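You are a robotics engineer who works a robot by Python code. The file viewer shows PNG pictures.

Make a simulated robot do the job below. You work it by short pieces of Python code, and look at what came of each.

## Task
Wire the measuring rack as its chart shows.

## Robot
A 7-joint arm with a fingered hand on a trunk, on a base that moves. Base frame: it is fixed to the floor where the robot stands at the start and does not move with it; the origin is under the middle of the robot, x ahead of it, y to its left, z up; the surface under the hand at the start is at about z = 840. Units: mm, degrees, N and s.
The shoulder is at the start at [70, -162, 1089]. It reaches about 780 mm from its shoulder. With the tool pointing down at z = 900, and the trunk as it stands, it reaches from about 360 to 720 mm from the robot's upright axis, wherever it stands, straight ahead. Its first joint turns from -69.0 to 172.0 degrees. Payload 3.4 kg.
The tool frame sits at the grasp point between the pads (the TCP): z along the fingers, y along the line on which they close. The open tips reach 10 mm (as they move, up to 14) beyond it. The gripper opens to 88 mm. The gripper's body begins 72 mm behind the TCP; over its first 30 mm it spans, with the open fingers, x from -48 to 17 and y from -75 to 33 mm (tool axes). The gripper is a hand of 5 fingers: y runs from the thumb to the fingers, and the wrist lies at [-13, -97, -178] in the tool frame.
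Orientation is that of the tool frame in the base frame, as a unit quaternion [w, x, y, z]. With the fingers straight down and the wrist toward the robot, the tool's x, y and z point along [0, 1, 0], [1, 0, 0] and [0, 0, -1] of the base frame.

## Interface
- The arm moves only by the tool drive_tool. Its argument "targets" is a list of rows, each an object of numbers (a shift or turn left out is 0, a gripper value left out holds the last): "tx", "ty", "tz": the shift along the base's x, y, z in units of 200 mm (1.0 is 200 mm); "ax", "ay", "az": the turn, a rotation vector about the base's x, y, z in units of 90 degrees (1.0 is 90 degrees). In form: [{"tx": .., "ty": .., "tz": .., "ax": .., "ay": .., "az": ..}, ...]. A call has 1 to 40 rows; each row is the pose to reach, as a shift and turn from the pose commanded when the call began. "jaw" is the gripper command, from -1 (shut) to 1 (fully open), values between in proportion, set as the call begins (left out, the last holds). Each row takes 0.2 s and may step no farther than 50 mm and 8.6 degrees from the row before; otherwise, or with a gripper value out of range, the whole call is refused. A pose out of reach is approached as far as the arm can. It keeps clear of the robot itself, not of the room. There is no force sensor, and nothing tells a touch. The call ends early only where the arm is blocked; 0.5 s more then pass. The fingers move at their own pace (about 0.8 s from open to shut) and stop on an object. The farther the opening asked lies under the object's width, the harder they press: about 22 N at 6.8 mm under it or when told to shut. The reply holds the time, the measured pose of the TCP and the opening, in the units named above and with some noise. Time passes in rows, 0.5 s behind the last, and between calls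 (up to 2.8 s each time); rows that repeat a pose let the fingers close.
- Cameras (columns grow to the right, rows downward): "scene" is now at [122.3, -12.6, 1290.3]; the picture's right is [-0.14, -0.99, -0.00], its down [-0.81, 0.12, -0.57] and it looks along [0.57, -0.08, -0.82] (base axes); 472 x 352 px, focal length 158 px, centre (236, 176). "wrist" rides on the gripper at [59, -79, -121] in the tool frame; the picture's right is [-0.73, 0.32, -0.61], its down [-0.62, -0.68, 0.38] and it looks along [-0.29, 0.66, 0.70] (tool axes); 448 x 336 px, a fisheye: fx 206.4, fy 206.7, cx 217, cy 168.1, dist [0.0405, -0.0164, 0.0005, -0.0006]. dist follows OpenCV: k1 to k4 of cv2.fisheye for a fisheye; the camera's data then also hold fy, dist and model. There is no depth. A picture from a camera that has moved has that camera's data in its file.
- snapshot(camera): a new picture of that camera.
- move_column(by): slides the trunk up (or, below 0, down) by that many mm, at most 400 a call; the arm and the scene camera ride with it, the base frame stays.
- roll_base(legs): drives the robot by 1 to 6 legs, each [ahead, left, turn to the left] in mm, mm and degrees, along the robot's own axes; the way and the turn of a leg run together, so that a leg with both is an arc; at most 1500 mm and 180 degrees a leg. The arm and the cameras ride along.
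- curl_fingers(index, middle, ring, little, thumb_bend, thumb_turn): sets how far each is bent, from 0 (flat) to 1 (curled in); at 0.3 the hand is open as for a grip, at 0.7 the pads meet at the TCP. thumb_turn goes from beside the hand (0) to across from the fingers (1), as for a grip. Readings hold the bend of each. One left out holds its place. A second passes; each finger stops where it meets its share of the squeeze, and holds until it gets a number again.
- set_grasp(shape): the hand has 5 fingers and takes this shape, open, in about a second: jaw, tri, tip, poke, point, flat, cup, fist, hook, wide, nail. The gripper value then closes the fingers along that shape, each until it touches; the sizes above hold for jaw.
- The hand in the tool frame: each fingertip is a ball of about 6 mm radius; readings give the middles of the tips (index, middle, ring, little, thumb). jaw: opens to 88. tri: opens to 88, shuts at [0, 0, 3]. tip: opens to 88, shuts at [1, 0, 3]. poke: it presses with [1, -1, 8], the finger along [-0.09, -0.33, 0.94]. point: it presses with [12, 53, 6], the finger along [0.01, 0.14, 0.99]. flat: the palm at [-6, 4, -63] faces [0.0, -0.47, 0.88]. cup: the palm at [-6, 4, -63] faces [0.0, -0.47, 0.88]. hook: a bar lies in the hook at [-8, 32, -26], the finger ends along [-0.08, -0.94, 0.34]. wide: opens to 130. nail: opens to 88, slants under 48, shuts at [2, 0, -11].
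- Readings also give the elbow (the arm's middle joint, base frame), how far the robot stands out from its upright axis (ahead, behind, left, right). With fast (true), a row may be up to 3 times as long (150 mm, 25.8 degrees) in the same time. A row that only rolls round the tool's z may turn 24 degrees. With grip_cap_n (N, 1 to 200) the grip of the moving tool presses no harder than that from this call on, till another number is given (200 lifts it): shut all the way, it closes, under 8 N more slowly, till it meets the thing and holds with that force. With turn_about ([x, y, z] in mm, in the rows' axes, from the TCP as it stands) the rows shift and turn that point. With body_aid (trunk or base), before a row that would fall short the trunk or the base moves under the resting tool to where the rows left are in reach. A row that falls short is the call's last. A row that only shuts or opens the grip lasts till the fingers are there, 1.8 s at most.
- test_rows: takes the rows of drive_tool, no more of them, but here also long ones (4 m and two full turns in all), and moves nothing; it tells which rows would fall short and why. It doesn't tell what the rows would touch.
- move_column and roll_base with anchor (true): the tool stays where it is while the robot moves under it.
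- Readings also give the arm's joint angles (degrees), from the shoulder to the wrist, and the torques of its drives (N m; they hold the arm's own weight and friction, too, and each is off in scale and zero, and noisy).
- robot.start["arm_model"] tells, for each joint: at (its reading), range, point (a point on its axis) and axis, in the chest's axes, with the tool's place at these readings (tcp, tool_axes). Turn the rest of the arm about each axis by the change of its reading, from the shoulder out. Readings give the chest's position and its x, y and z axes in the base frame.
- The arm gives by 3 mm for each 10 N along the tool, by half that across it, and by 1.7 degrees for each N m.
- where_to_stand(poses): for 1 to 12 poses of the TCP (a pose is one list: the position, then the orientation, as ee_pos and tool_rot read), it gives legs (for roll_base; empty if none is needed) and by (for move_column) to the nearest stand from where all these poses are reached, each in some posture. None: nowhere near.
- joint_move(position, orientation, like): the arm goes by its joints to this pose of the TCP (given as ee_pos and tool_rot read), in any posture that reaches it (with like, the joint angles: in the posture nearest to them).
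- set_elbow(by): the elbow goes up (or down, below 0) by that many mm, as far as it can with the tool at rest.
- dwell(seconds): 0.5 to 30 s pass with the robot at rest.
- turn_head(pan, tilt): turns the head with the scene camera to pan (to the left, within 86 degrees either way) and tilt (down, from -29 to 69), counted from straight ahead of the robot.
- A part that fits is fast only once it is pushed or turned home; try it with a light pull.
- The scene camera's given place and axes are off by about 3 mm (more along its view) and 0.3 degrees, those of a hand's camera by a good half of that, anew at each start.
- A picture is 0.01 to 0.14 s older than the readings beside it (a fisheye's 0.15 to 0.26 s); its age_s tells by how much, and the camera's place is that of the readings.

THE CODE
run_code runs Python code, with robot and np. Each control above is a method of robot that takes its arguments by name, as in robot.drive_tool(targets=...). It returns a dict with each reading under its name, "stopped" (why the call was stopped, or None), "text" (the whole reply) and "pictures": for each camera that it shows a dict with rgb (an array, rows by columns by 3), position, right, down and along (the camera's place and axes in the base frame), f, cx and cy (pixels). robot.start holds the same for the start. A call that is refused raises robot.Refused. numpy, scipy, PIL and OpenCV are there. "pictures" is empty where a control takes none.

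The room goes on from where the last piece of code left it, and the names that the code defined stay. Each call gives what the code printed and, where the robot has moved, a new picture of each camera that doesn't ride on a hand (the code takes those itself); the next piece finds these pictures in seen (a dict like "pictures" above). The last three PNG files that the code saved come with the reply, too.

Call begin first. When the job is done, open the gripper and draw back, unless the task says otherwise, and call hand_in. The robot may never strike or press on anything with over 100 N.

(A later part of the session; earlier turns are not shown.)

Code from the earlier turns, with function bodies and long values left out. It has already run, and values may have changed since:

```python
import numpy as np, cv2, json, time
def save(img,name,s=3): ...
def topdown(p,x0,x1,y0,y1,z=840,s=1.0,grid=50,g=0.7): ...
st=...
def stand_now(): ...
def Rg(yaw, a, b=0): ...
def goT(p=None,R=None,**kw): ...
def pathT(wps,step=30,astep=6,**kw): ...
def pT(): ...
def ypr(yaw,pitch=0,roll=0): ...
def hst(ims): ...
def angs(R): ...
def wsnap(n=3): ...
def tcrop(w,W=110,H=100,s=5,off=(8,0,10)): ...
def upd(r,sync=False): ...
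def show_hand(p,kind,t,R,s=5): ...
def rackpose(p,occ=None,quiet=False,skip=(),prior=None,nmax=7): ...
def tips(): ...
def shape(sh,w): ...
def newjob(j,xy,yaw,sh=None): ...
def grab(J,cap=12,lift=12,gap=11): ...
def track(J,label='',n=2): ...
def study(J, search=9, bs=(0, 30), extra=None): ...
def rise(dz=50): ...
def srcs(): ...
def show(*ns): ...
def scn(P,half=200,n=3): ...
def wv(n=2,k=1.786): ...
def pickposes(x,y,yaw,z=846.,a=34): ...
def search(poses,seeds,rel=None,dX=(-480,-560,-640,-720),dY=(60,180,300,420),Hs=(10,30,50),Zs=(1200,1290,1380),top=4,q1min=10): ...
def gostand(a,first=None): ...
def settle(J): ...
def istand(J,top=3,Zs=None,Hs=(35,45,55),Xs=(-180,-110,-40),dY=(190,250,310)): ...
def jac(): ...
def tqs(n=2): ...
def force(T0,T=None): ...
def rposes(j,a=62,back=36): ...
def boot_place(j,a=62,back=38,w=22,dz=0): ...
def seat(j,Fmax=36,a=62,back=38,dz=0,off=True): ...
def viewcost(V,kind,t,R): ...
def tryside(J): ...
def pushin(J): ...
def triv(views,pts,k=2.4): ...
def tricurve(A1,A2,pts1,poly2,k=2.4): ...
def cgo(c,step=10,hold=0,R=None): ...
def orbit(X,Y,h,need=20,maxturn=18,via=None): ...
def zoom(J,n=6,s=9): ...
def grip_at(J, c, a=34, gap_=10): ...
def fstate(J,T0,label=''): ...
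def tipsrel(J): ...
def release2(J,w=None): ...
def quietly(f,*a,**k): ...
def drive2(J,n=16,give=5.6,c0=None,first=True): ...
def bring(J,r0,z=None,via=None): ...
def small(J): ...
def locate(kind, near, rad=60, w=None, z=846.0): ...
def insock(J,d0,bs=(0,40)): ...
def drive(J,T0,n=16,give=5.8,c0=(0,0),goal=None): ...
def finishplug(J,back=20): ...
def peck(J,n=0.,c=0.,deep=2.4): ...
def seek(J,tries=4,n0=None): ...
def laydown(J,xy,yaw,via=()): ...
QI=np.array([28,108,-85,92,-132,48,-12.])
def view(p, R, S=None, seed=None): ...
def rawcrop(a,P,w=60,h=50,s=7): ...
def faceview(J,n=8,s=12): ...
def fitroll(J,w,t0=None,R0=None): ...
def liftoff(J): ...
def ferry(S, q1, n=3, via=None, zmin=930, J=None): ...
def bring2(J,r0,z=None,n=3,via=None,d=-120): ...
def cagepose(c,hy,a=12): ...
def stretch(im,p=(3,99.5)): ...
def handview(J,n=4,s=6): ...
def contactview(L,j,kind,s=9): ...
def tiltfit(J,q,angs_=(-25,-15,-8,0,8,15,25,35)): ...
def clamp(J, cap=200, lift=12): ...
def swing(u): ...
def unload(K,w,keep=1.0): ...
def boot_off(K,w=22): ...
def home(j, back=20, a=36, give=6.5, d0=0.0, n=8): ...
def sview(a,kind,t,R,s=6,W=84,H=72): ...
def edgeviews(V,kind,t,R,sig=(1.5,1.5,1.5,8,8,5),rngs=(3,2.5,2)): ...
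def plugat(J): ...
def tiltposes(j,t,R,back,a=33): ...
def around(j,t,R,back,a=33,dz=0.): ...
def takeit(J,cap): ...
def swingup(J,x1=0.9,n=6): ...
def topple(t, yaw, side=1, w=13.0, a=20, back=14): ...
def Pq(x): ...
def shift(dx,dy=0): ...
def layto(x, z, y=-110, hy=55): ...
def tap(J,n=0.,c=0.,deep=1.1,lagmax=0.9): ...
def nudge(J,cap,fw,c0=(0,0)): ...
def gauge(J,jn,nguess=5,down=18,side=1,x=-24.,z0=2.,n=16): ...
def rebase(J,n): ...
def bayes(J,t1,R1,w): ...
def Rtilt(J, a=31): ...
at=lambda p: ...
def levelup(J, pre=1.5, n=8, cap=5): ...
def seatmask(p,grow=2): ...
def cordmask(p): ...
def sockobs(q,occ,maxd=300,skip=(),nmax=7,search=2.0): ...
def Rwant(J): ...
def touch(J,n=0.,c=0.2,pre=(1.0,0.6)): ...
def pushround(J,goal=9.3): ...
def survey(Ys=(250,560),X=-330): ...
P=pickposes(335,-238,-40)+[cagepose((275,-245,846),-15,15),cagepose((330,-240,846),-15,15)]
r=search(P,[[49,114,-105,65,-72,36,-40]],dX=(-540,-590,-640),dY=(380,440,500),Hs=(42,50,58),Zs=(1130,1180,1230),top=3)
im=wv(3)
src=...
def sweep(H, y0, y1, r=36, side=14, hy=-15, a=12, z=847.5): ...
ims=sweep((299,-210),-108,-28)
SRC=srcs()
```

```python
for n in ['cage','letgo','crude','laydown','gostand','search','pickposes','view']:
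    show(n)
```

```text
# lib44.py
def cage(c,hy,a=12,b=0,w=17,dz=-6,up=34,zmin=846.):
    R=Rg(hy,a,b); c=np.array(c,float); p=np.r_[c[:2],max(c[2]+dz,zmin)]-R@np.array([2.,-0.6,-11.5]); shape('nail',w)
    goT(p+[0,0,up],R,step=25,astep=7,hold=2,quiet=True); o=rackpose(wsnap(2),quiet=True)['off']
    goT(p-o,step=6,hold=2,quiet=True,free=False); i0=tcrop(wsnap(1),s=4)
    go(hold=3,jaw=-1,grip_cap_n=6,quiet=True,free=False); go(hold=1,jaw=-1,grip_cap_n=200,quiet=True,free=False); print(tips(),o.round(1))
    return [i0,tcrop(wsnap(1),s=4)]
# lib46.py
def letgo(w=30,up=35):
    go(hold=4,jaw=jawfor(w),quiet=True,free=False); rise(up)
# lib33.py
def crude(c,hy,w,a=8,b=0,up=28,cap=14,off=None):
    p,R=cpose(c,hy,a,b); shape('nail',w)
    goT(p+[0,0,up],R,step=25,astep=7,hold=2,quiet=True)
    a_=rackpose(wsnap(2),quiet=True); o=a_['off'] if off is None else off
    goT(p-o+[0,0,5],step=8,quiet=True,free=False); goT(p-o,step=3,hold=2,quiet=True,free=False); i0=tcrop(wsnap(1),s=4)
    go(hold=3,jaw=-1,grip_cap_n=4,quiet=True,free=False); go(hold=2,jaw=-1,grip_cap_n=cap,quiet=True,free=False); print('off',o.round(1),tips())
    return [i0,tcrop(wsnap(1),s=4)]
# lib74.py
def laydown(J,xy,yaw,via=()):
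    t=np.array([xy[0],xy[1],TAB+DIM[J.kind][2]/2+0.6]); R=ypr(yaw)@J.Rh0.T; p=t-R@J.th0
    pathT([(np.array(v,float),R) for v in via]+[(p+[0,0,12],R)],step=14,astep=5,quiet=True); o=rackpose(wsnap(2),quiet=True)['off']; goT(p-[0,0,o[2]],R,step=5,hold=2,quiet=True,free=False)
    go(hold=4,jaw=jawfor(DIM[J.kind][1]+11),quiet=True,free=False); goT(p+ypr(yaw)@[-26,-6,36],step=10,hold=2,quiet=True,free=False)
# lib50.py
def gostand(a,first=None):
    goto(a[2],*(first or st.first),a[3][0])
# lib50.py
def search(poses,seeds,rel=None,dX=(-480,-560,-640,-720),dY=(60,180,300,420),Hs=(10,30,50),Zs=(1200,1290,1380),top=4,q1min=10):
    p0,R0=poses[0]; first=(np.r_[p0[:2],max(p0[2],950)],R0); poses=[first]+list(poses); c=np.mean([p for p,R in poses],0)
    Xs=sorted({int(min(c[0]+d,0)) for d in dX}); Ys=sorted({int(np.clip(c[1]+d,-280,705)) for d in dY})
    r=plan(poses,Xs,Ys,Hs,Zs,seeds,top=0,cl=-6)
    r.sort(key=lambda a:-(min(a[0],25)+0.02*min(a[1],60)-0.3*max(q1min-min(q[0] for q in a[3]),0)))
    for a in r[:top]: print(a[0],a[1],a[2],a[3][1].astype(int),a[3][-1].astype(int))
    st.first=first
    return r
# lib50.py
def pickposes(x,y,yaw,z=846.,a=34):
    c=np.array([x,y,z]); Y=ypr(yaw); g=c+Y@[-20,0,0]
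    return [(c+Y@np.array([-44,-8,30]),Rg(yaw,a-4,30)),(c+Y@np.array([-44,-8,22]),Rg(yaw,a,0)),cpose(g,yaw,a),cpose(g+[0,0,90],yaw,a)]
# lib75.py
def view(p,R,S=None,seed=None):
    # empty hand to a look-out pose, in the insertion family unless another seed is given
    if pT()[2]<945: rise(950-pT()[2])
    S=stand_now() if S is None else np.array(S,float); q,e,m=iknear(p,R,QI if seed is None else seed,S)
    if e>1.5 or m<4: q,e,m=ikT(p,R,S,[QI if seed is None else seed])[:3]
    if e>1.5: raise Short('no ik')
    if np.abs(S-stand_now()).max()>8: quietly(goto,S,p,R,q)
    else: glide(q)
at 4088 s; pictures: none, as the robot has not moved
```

```python
for n in ['glide','ferry','goT','go','Rg','sweep','topple','travel']:
    show(n)
```

```text
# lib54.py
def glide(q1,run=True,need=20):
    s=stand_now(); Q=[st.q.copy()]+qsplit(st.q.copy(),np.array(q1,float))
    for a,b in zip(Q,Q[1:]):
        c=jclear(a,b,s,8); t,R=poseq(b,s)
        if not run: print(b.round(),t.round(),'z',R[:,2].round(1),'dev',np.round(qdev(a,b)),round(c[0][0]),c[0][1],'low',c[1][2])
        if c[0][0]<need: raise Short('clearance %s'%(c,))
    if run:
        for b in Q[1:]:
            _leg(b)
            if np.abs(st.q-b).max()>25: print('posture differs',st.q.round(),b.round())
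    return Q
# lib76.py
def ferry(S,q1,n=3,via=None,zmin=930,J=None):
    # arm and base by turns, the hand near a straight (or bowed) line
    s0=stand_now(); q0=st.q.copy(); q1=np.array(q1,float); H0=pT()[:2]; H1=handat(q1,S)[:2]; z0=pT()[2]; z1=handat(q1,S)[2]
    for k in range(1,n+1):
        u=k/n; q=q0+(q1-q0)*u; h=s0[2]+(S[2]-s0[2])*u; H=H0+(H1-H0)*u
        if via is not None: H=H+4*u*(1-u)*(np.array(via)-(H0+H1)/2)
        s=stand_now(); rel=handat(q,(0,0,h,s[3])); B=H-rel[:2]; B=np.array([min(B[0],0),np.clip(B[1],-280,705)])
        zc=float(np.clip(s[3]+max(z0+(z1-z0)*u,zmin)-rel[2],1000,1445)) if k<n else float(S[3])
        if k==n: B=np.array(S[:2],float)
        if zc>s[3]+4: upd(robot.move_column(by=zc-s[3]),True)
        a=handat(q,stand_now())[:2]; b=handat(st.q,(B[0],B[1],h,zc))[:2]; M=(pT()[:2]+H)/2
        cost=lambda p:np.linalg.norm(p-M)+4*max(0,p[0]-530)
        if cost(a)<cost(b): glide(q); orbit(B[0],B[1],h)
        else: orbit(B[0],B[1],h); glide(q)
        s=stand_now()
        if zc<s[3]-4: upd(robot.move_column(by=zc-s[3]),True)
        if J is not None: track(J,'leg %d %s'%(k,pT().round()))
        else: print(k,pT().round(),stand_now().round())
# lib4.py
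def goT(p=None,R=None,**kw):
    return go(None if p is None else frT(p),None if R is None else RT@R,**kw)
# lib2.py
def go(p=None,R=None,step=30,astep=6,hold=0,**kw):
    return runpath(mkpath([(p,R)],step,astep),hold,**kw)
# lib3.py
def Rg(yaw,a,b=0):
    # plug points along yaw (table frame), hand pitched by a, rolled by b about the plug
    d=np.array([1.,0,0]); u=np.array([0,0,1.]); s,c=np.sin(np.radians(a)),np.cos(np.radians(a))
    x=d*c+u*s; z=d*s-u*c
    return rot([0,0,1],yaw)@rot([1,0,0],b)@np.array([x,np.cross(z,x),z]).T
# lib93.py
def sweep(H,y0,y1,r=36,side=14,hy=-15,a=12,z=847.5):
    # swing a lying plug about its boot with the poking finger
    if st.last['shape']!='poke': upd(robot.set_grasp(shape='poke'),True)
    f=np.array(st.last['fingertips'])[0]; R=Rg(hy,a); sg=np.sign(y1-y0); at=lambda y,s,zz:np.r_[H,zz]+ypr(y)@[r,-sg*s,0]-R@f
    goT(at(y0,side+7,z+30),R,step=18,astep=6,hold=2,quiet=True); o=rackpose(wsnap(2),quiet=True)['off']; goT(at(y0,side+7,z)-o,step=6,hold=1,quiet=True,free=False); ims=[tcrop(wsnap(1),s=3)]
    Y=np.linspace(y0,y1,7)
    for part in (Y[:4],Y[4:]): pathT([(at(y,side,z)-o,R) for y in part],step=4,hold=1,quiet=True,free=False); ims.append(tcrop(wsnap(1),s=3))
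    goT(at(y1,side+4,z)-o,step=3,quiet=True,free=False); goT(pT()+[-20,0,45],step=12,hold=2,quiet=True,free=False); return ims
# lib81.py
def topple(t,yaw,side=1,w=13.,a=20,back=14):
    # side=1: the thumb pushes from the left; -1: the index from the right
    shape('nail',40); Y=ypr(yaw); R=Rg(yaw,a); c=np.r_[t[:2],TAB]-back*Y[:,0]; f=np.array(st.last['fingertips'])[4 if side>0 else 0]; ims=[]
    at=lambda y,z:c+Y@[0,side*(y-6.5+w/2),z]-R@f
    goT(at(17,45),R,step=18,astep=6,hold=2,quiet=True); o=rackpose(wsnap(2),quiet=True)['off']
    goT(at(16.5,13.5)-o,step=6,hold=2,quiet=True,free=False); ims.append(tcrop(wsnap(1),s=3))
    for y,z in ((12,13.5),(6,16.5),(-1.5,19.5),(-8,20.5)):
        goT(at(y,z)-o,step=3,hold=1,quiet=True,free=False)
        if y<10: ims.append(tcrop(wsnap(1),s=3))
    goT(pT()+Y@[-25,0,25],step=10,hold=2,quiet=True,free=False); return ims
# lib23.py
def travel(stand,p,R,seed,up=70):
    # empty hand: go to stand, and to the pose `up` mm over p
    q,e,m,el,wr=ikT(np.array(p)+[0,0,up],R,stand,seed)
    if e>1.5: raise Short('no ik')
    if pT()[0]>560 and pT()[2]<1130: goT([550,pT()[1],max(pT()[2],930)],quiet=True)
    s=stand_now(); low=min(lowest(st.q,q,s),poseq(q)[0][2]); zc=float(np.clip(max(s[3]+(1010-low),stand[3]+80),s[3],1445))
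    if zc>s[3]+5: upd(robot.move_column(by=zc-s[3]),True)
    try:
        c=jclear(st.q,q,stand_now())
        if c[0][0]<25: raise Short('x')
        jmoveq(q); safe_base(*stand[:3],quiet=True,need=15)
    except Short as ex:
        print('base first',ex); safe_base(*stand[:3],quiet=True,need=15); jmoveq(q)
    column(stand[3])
at 4088 s; pictures: none, as the robot has not moved
```

```python
print(stand_now().round(),pT().round(),st.q.round())
for n in ['topdown','wv','scn','scenetop','cpose','rise','shape']:
    show(n)
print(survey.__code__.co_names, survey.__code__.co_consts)
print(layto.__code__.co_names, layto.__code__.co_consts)
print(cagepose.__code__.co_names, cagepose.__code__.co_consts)
save(seen['scene']['rgb'],'a.png',2)
```

```text
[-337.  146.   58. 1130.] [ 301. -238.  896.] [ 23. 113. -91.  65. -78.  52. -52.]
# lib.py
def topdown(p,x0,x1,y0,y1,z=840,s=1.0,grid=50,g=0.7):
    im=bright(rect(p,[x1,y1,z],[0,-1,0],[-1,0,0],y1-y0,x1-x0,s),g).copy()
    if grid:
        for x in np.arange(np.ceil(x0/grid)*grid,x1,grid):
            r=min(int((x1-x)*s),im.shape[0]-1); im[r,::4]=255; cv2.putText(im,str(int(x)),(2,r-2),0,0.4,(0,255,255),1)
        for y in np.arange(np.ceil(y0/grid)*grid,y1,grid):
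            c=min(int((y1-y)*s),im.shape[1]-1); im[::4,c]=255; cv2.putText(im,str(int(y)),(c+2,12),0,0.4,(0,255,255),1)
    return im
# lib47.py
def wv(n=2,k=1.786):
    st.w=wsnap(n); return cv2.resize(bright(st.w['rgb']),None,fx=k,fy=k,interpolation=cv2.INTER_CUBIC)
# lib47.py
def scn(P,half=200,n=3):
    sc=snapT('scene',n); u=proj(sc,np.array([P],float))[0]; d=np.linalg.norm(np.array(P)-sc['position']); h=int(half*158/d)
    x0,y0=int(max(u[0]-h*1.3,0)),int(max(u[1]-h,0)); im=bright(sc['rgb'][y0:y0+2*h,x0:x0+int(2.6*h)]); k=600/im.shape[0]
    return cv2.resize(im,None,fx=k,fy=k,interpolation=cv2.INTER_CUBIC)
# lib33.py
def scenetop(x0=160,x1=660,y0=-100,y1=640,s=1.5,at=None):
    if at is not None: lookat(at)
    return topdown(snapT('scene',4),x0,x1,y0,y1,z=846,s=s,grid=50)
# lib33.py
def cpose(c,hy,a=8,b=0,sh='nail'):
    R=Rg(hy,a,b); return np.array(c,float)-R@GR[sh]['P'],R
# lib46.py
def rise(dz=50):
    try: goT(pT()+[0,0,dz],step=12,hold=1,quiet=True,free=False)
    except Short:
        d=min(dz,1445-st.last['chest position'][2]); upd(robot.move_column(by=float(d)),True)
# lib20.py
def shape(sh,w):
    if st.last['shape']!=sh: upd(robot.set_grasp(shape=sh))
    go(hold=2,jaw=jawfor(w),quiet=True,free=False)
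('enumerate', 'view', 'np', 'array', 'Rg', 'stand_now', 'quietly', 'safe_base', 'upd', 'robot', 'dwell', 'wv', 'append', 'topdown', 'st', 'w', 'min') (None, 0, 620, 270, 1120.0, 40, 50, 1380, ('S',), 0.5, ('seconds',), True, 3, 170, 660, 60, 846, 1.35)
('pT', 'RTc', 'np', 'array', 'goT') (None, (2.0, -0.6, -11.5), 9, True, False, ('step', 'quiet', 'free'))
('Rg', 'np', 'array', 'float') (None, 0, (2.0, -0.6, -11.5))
at 4088 s; pictures: a.png
```

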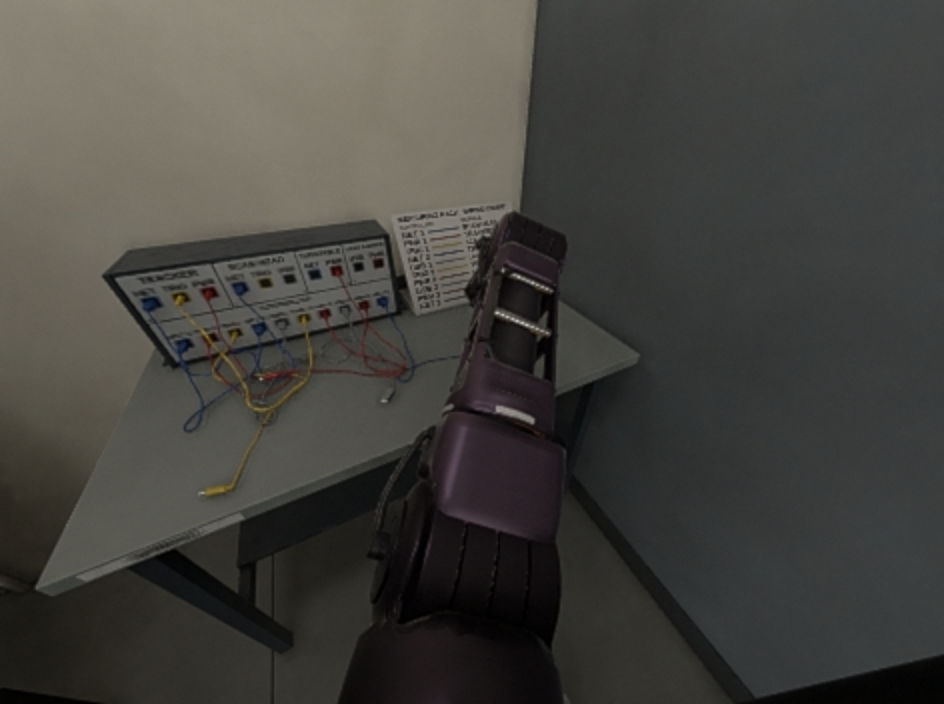

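```python
rise(60); shape('nail',30)
goT([300,-170,1010],Rg(-15,20),step=25,astep=7,hold=2,quiet=True)
a=wv(3); save(a,'a.png',1)
save(topdown(st.w,170,660,-420,120,z=846,s=1.6),'b.png',1)
print(st.q.round())
```

```text
[ 15. 131. -74.  86. -84.  59. -38.]
at 4094 s; pictures: scene, a.png, b.png
```

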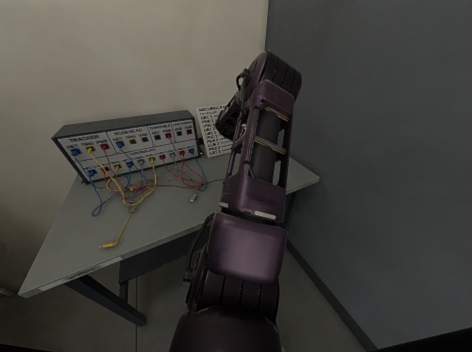

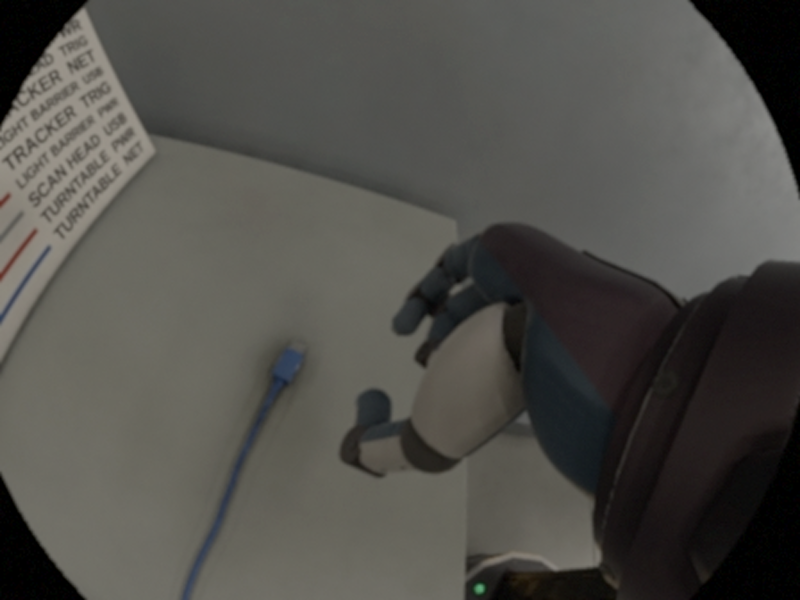

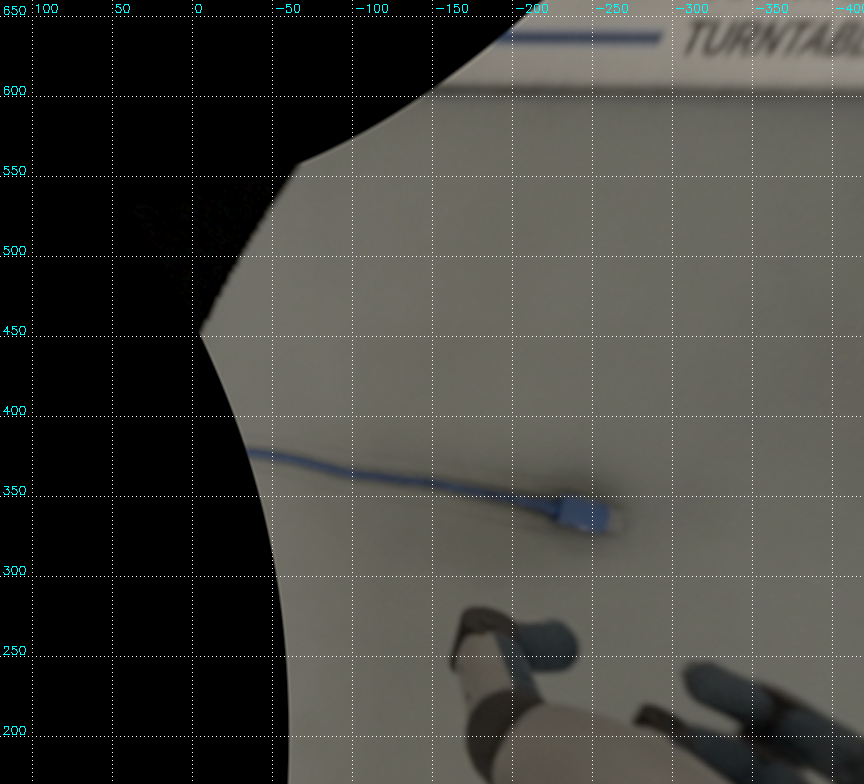

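```python
H=np.array([378.,-35]); f=np.array([1,-1,2.])
def swp(y,z=847.5,hy=-15,r=200,side=14): 
    R=Rg(hy,12); return np.r_[H,z]+ypr(y)@[r,-side,0]-R@f,R
P=[swp(-101,880),swp(-101),swp(-80),swp(-60),swp(-38),swp(-38,900)]
r=search(P,[st.q.copy(),np.array([49,114,-105,65,-72,36,-40.]),QI],dX=(-540,-600,-660,-720),dY=(280,360,440),Hs=(45,58),Zs=(1130,1200),top=5)
print([p.round() for p,R in P])
```

```text
17.2 53 (-127, 148, 58, 1200) [  18  117 -113  108 -127   31   12] [  1 104 -71  66 -81  52 -39]
17.2 53 (-127, 148, 58, 1200) [  18  117 -113  108 -127   31   12] [  1 104 -71  66 -81  52 -39]
17.0 53 (-127, 148, 58, 1200) [  17  117 -113  108 -127   31   13] [  1 104 -71  66 -81  52 -39]
15.4 53 (-127, 68, 58, 1200) [  14  117  -98  120 -124   45   17] [ -1 104 -56  76 -92  65 -27]
15.6 53 (-127, 68, 58, 1200) [  10  117  -96  120 -125   44   19] [ -3 104 -54  76 -91  64 -27]
[array([ 324., -229.,  882.]), array([ 324., -229.,  849.]), array([ 397., -235.,  849.]), array([ 464., -216.,  849.]), array([ 525., -170.,  849.]), array([ 525., -170.,  902.])]
at 4094 s; pictures: none, as the robot has not moved
```

```python
gostand(r[0]); upd(robot.set_grasp(shape='poke'),True); f=np.array(st.last['fingertips'])[0]; print(f,stand_now().round(),st.q.round())
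p,R=swp(-101,885,side=22); goT(p,R,step=20,astep=6,hold=2,quiet=True)
a=wv(2); o=rackpose(st.w,quiet=True)['off']; print(o.round(1)); save(a,'a.png',1)
save(topdown(st.w,250,560,-340,0,z=846,s=2),'b.png',1)
```

```text
stand [-125.  150.   58. 1200.] tcp [ 330. -229.  949.] q [  14.  129. -109.  113. -118.   30.   -1.]
[2.  2.4 4.2] [-125.  150.   58. 1200.] [  14.  129. -109.  113. -118.   30.   -0.]
[-0.6  0.5 -0.3]
at 4104 s; pictures: scene, a.png, b.png
```

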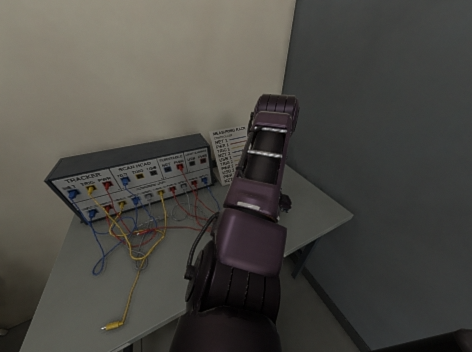

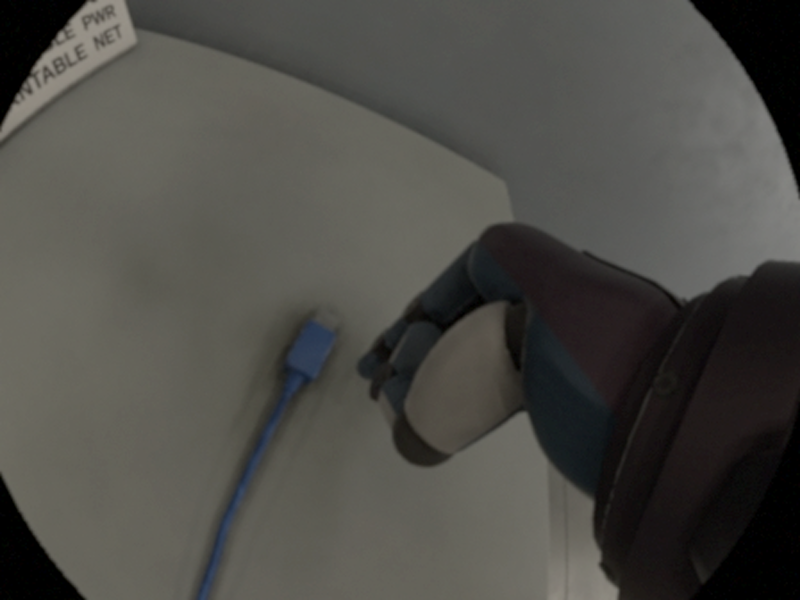

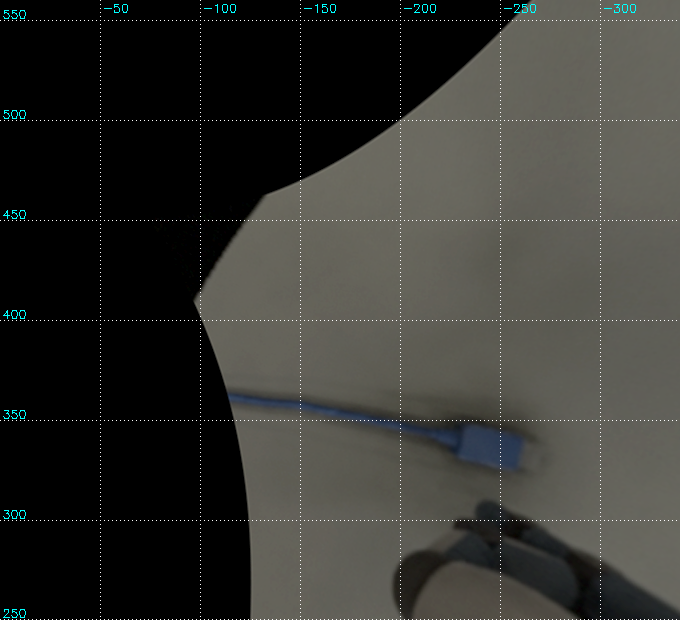

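```python
ims=[]
def swp(y,z=847.8,hy=-15,r=211,side=14): 
    R=Rg(hy,12); return np.r_[H,z]+ypr(y)@[r,-side,0]-R@f,R
goT(swp(-101.3,side=22)[0]-o,step=8,hold=1,quiet=True,free=False)
for ys in ((-101,-97,-93),(-89,-85,-81)):
    pathT([(swp(y)[0]-o,R) for y in ys],step=8,hold=2,quiet=True,free=False); w=wsnap(1); c=pT()
    ims.append(topdown(w,c[0]-40,c[0]+110,c[1]-70,c[1]+130,z=846,s=2.5))
save(np.hstack([i[:370,:495] for i in ims]),'a.png',1)
```

```text
at 4109 s; pictures: scene, a.png
```

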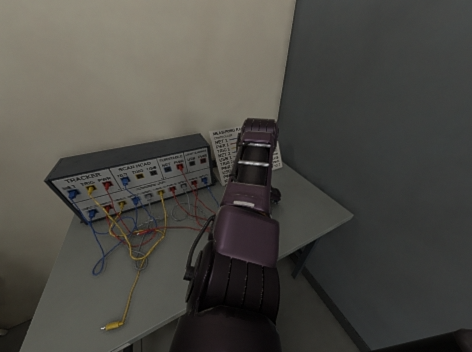

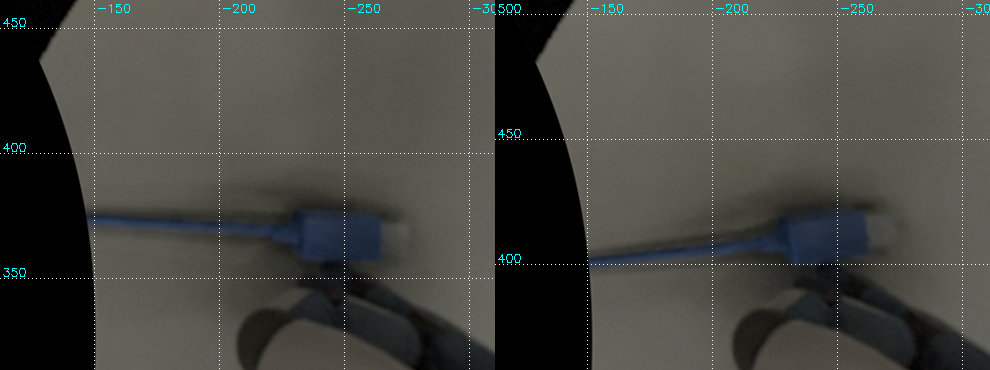

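```python
ims=[]
for ys in ((-77,-73,-69,-65),(-61,-57,-53,-50),(-46,-42,-38)):
    pathT([(swp(y,r=210)[0]-o,R) for y in ys],step=8,hold=2,quiet=True,free=False); w=wsnap(1); c=pT()
    ims.append(topdown(w,c[0]-60,c[0]+90,c[1]-60,c[1]+100,z=846,s=2.2))
save(np.hstack([i[:325,:345] for i in ims]),'a.png',1)
```

```text
at 4116 s; pictures: scene, a.png
```

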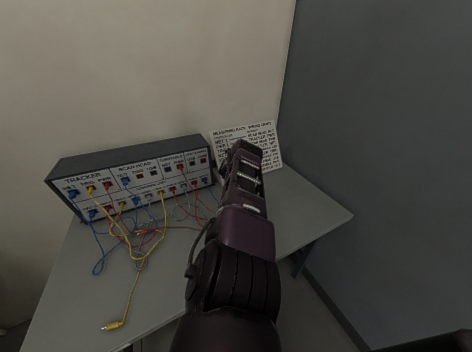

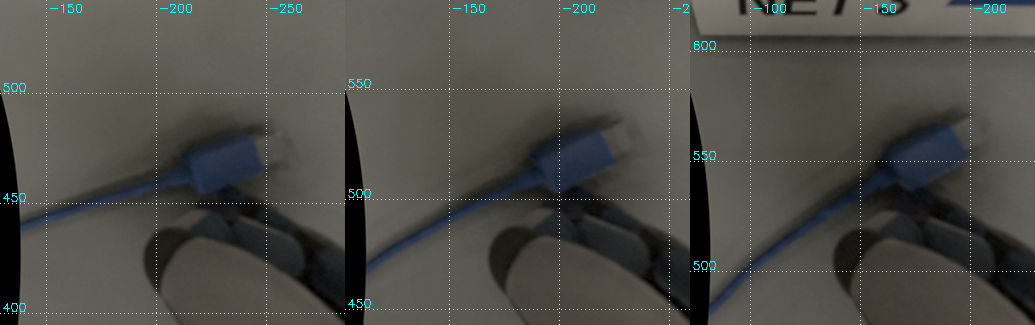

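```python
Y=ypr(-60); c=np.array([552.,-181,847.8]); at=lambda u,v,dz=0:c+Y@[u,v,dz]-R@f-o
pathT([(at(-8,-19),R),(at(8,-19),R)],step=6,hold=1,quiet=True,free=False)
pathT([(at(8,-14),R),(at(6,-4),R),(at(3,6),R),(at(0,14),R)],step=5,hold=2,quiet=True,free=False)
w=wsnap(1); cc=pT(); i0=topdown(w,cc[0]-60,cc[0]+90,cc[1]-60,cc[1]+100,z=846,s=2.2)
goT(at(0,2),step=4,hold=1,quiet=True,free=False); goT(pT()+[-30,10,50],step=12,hold=2,quiet=True,free=False)
a=wv(2); i1=topdown(st.w,cc[0]-60,cc[0]+90,cc[1]-60,cc[1]+100,z=846,s=2.2)
save(np.hstack([i0[:325,:345],i1[:325,:345]]),'a.png',1); save(a,'b.png',1)
```

```text
at 4122 s; pictures: scene, a.png, b.png
```

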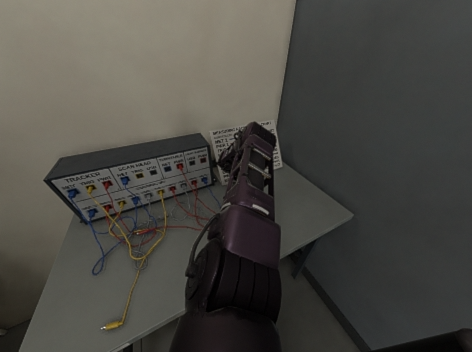

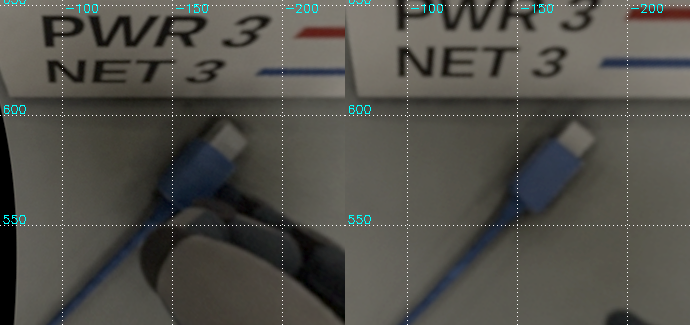

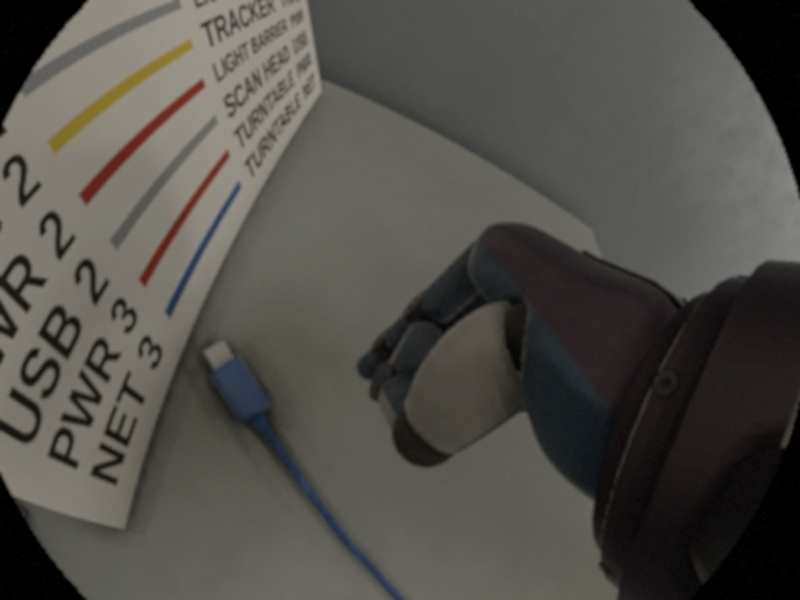

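```python
for n in ['study','settle','grab','hoverpose','newjob','tryside']:
    show(n)
r=search(pickposes(585,-171,-38),[st.q.copy(),np.array([49,114,-105,65,-72,36,-40.]),QI],dX=(-580,-640,-700),dY=(320,400,480),Hs=(45,58),Zs=(1130,1200),top=5)
```

```text
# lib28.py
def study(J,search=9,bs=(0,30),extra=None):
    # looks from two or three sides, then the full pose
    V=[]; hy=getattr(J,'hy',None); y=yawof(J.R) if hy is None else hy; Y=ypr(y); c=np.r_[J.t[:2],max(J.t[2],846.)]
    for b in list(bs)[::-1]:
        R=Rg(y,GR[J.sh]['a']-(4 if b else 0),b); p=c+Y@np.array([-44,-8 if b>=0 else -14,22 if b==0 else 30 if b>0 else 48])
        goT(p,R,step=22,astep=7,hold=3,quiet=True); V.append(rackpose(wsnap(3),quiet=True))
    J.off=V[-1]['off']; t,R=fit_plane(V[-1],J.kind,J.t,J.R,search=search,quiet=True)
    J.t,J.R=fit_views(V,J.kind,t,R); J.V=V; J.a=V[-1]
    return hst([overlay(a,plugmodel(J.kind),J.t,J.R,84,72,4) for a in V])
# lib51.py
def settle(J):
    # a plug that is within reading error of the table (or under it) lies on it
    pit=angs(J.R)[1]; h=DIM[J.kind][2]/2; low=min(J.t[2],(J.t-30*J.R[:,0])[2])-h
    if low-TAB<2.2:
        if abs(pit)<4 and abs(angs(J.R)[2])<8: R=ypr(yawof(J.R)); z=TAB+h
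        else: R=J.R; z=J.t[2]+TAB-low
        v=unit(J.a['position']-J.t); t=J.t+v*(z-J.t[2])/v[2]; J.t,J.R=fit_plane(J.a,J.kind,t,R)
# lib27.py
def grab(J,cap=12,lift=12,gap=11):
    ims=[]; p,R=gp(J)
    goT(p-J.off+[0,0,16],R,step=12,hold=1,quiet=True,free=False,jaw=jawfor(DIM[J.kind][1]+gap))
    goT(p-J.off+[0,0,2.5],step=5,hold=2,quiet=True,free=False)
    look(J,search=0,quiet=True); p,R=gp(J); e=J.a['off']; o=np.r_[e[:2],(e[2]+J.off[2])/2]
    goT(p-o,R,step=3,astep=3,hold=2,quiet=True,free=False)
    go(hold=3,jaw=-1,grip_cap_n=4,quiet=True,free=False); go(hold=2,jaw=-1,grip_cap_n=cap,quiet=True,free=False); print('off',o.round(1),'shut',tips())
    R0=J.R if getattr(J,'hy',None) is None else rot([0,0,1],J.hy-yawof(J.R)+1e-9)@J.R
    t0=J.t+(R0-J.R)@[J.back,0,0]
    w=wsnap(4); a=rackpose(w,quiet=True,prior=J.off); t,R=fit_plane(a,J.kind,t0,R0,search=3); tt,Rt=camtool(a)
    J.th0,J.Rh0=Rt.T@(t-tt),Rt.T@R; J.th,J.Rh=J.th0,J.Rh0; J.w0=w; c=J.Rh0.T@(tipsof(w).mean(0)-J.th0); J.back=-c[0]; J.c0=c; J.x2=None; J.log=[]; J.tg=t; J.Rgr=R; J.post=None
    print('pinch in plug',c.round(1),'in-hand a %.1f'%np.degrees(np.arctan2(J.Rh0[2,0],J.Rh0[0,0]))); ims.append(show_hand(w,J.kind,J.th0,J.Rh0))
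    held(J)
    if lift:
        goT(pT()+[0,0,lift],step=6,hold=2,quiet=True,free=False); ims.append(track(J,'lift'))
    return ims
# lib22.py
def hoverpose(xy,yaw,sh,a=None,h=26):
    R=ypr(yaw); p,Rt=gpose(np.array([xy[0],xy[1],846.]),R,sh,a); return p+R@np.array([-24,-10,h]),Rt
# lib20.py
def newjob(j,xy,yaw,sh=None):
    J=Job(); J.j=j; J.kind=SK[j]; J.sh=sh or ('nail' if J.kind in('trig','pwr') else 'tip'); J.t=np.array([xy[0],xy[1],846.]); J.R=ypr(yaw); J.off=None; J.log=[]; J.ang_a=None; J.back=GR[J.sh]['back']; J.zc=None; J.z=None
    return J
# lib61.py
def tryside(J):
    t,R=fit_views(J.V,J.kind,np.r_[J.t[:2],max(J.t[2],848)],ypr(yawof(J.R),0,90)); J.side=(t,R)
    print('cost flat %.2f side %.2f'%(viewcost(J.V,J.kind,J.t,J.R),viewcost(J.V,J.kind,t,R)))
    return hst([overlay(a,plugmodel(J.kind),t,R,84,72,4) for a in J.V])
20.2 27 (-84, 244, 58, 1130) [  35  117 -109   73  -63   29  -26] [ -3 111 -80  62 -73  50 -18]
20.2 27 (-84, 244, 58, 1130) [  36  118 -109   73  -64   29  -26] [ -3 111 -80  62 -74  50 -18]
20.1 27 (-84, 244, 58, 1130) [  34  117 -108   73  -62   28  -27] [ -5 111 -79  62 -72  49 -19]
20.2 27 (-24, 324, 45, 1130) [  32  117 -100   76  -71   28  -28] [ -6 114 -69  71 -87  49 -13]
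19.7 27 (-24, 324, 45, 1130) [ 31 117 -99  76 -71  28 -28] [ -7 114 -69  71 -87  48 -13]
at 4122 s; pictures: none, as the robot has not moved
```

```python
goT([520,-150,950],quiet=True); shape('nail',30); gostand(r[0])
J=newjob(16,(585,-171),-38,'nail'); J.hy=None; im=study(J,8); settle(J); print(J.t.round(1),np.round(angs(J.R),1),J.off.round(1))
save(im,'a.png',1); save(wv(2),'b.png',1)
```

```text
stand [ -82.  244.   58. 1132.] tcp [ 550. -148.  948.] q [ 35. 127. -99.  76. -65.  39. -29.]
views [ 582.6 -170.6  846.4] [-41.4   2.4  -7.4] pinch z 845.5
fit net [ 582.6 -170.6  846.5] [-42.5   0.    0. ] rms 2.9
[ 582.6 -170.6  846.5] [-42.5   0.    0. ] [-0.6 -1.3 -0.3]
at 4136 s; pictures: scene, a.png, b.png
```

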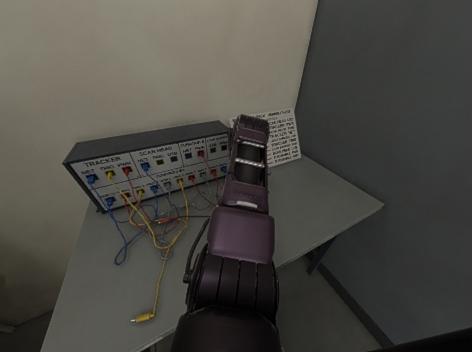

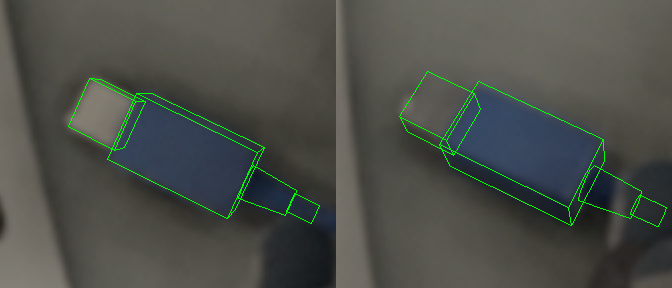

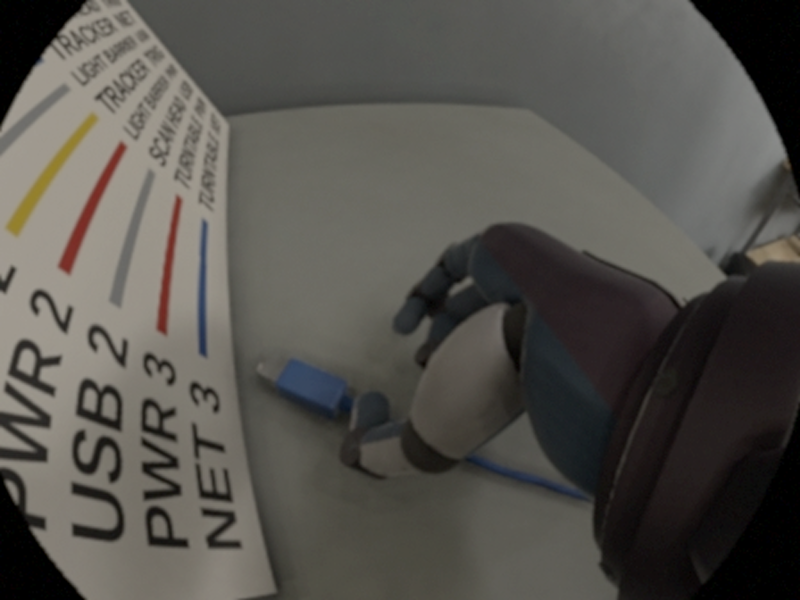

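```python
J.back=20; ims=grab(J,cap=200,lift=12); save(hst(ims),'a.png',1)
w=wsnap(3); print(fitroll(J,w))
```

```text
off [-0.  -1.1 -0.3] shut ix [2.9, 9.3, -8.9] th [2.7, -14.8, -10.1] d 24.1 w 8.3
fit net [ 580.8 -174.   846.5] [-46.8   0.    0. ] rms 4.8
pinch in plug [-20.2   0.7  -0.6] in-hand a 33.8
lift trk [-0.   0.1  0.7] dp [-0.2  0.6  1.  -0.7 -0.2] rms 6 ix [2.0, 8.8, -9.4] th [2.7, -14.8, -10.1] d 23.6 w 7.9
(array([0.12, 0.18, 0.82, 1.84]), (array([20.22, -1.28,  0.34]), array([[ 0.82,  0.07,  0.56],
       [ 0.06, -1.  ,  0.04],
       [ 0.56,  0.01, -0.83]])))
at 4142 s; pictures: scene, a.png
```

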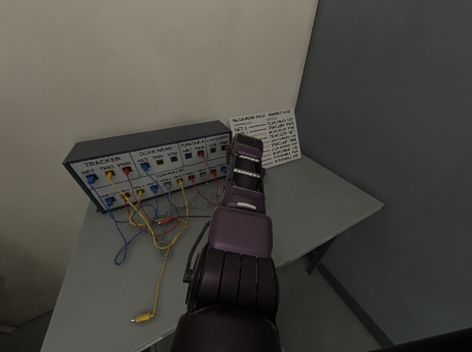

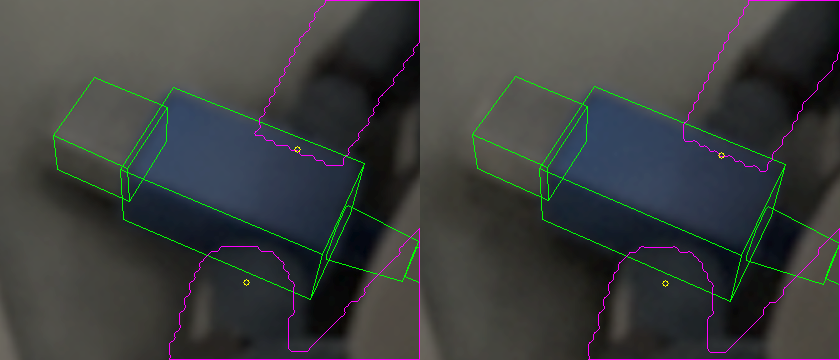

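```python
show('bring2'); show('istand'); show('to_socket')
goT(pT()+[-50,35,45],step=12,hold=1,quiet=True,free=False); goT(pT()+[-30,30,50],step=14,hold=2,quiet=True,free=False); im=track(J,'up')
r=istand(J,Xs=(-170,-130),dY=(235,280),Hs=(50,56),Zs=(1280,1310))
save(scn((450,50,880),260),'a.png',1)
```

```text
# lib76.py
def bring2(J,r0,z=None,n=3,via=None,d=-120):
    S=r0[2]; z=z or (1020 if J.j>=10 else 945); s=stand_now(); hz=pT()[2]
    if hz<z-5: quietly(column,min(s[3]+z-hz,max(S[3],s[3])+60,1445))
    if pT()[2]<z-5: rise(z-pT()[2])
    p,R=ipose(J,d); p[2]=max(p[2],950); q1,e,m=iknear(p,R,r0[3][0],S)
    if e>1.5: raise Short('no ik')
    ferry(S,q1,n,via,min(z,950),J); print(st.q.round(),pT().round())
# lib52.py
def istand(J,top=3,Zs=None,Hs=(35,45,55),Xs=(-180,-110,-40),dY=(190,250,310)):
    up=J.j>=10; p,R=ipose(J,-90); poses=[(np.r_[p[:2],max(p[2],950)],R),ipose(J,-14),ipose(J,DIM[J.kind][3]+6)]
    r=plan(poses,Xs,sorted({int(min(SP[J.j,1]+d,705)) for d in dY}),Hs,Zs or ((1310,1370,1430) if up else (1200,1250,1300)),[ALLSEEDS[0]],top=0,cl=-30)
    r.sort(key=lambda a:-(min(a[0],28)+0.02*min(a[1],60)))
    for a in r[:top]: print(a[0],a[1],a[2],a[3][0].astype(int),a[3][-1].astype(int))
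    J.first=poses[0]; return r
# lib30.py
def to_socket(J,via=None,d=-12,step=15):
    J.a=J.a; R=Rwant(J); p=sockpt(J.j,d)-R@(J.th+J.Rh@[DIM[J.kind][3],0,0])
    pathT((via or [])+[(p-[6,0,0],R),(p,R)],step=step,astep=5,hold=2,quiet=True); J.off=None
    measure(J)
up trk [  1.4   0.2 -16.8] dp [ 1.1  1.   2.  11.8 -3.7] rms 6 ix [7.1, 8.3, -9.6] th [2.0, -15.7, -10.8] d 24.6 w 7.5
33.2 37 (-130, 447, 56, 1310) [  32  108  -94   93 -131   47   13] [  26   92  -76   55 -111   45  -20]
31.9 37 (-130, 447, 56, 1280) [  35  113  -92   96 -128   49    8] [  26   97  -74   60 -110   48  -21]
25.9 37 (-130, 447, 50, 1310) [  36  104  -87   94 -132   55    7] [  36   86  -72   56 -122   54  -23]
at 4146 s; pictures: scene, a.png
```

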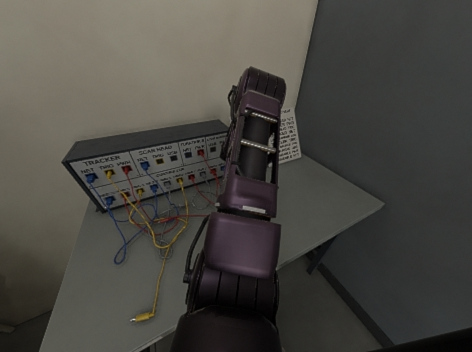

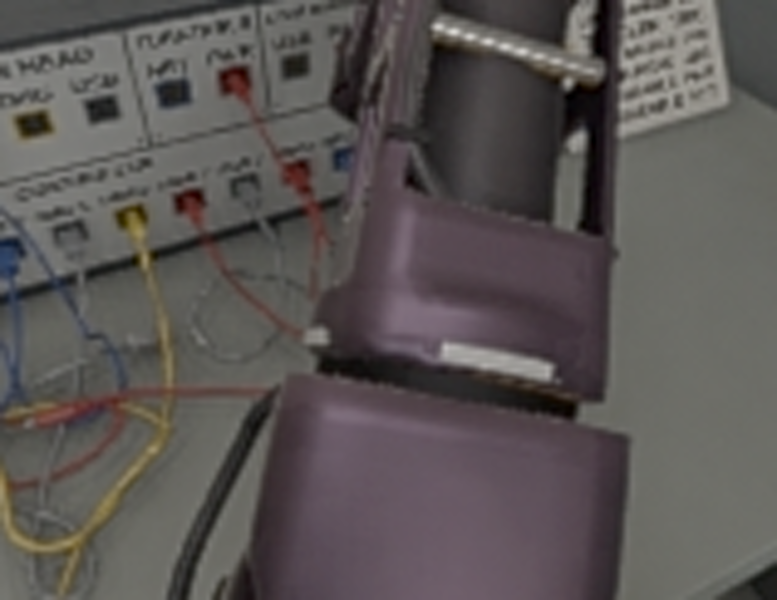

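```python
show('track')
w=wsnap(3); print(fitroll(J,w)[0]); save(hst([im,show_hand(w,J.kind,J.th,J.Rh)]),'a.png',1); save(wv(2),'b.png',1); print(pT().round(),tips())
```

```text
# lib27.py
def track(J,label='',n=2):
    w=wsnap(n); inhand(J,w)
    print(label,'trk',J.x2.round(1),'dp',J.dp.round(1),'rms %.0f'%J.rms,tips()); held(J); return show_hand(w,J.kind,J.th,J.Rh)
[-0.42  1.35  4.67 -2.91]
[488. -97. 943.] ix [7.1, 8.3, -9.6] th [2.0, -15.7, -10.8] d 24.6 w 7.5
at 4146 s; pictures: a.png, b.png
```

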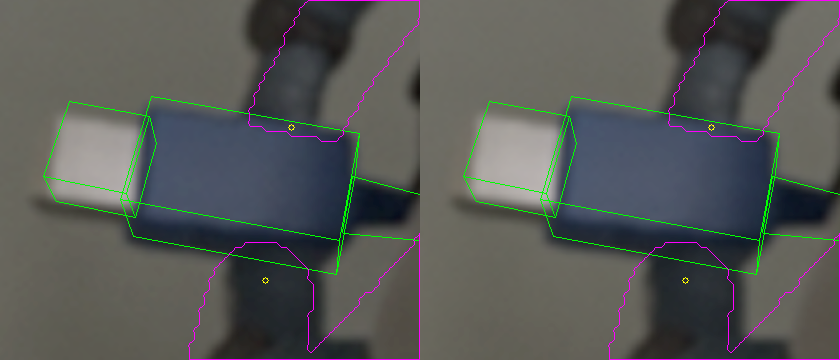

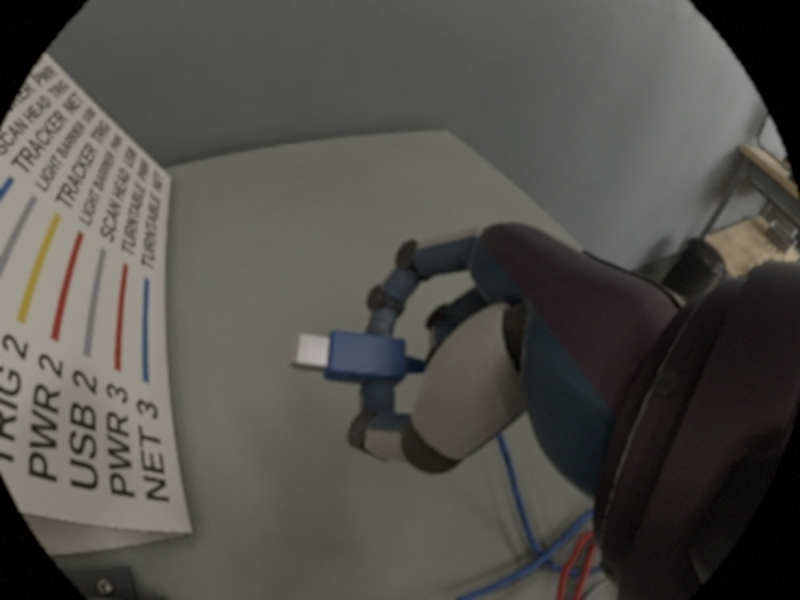

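```python
show('inhand'); show('Rwant')
bring2(J,r[0],z=1000,n=3,via=(450,30)); save(track(J,'there'),'a.png',1); save(wv(2),'b.png',1); save(scn((450,100,900),260),'c.png',1)
```

```text
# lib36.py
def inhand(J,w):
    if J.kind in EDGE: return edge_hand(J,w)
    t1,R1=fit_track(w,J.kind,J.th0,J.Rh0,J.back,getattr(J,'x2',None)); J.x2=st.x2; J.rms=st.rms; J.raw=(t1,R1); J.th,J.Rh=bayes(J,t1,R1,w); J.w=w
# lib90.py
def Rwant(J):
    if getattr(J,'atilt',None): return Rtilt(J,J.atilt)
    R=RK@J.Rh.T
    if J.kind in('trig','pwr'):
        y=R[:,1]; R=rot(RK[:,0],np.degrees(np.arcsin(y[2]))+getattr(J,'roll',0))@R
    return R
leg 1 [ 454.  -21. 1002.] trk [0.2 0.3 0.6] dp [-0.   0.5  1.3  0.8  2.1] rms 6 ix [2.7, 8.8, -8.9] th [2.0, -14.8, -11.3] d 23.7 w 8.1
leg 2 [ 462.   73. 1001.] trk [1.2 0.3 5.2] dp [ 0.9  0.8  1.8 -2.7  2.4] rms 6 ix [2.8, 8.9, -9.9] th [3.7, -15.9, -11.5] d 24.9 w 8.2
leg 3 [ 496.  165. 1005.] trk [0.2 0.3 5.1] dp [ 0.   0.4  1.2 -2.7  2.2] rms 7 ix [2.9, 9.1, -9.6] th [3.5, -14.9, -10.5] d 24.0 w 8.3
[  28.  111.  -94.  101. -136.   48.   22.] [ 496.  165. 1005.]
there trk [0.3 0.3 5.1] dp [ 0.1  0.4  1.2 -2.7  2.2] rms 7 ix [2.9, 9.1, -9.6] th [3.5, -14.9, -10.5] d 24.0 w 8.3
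at 4159 s; pictures: scene, a.png, b.png, c.png
```

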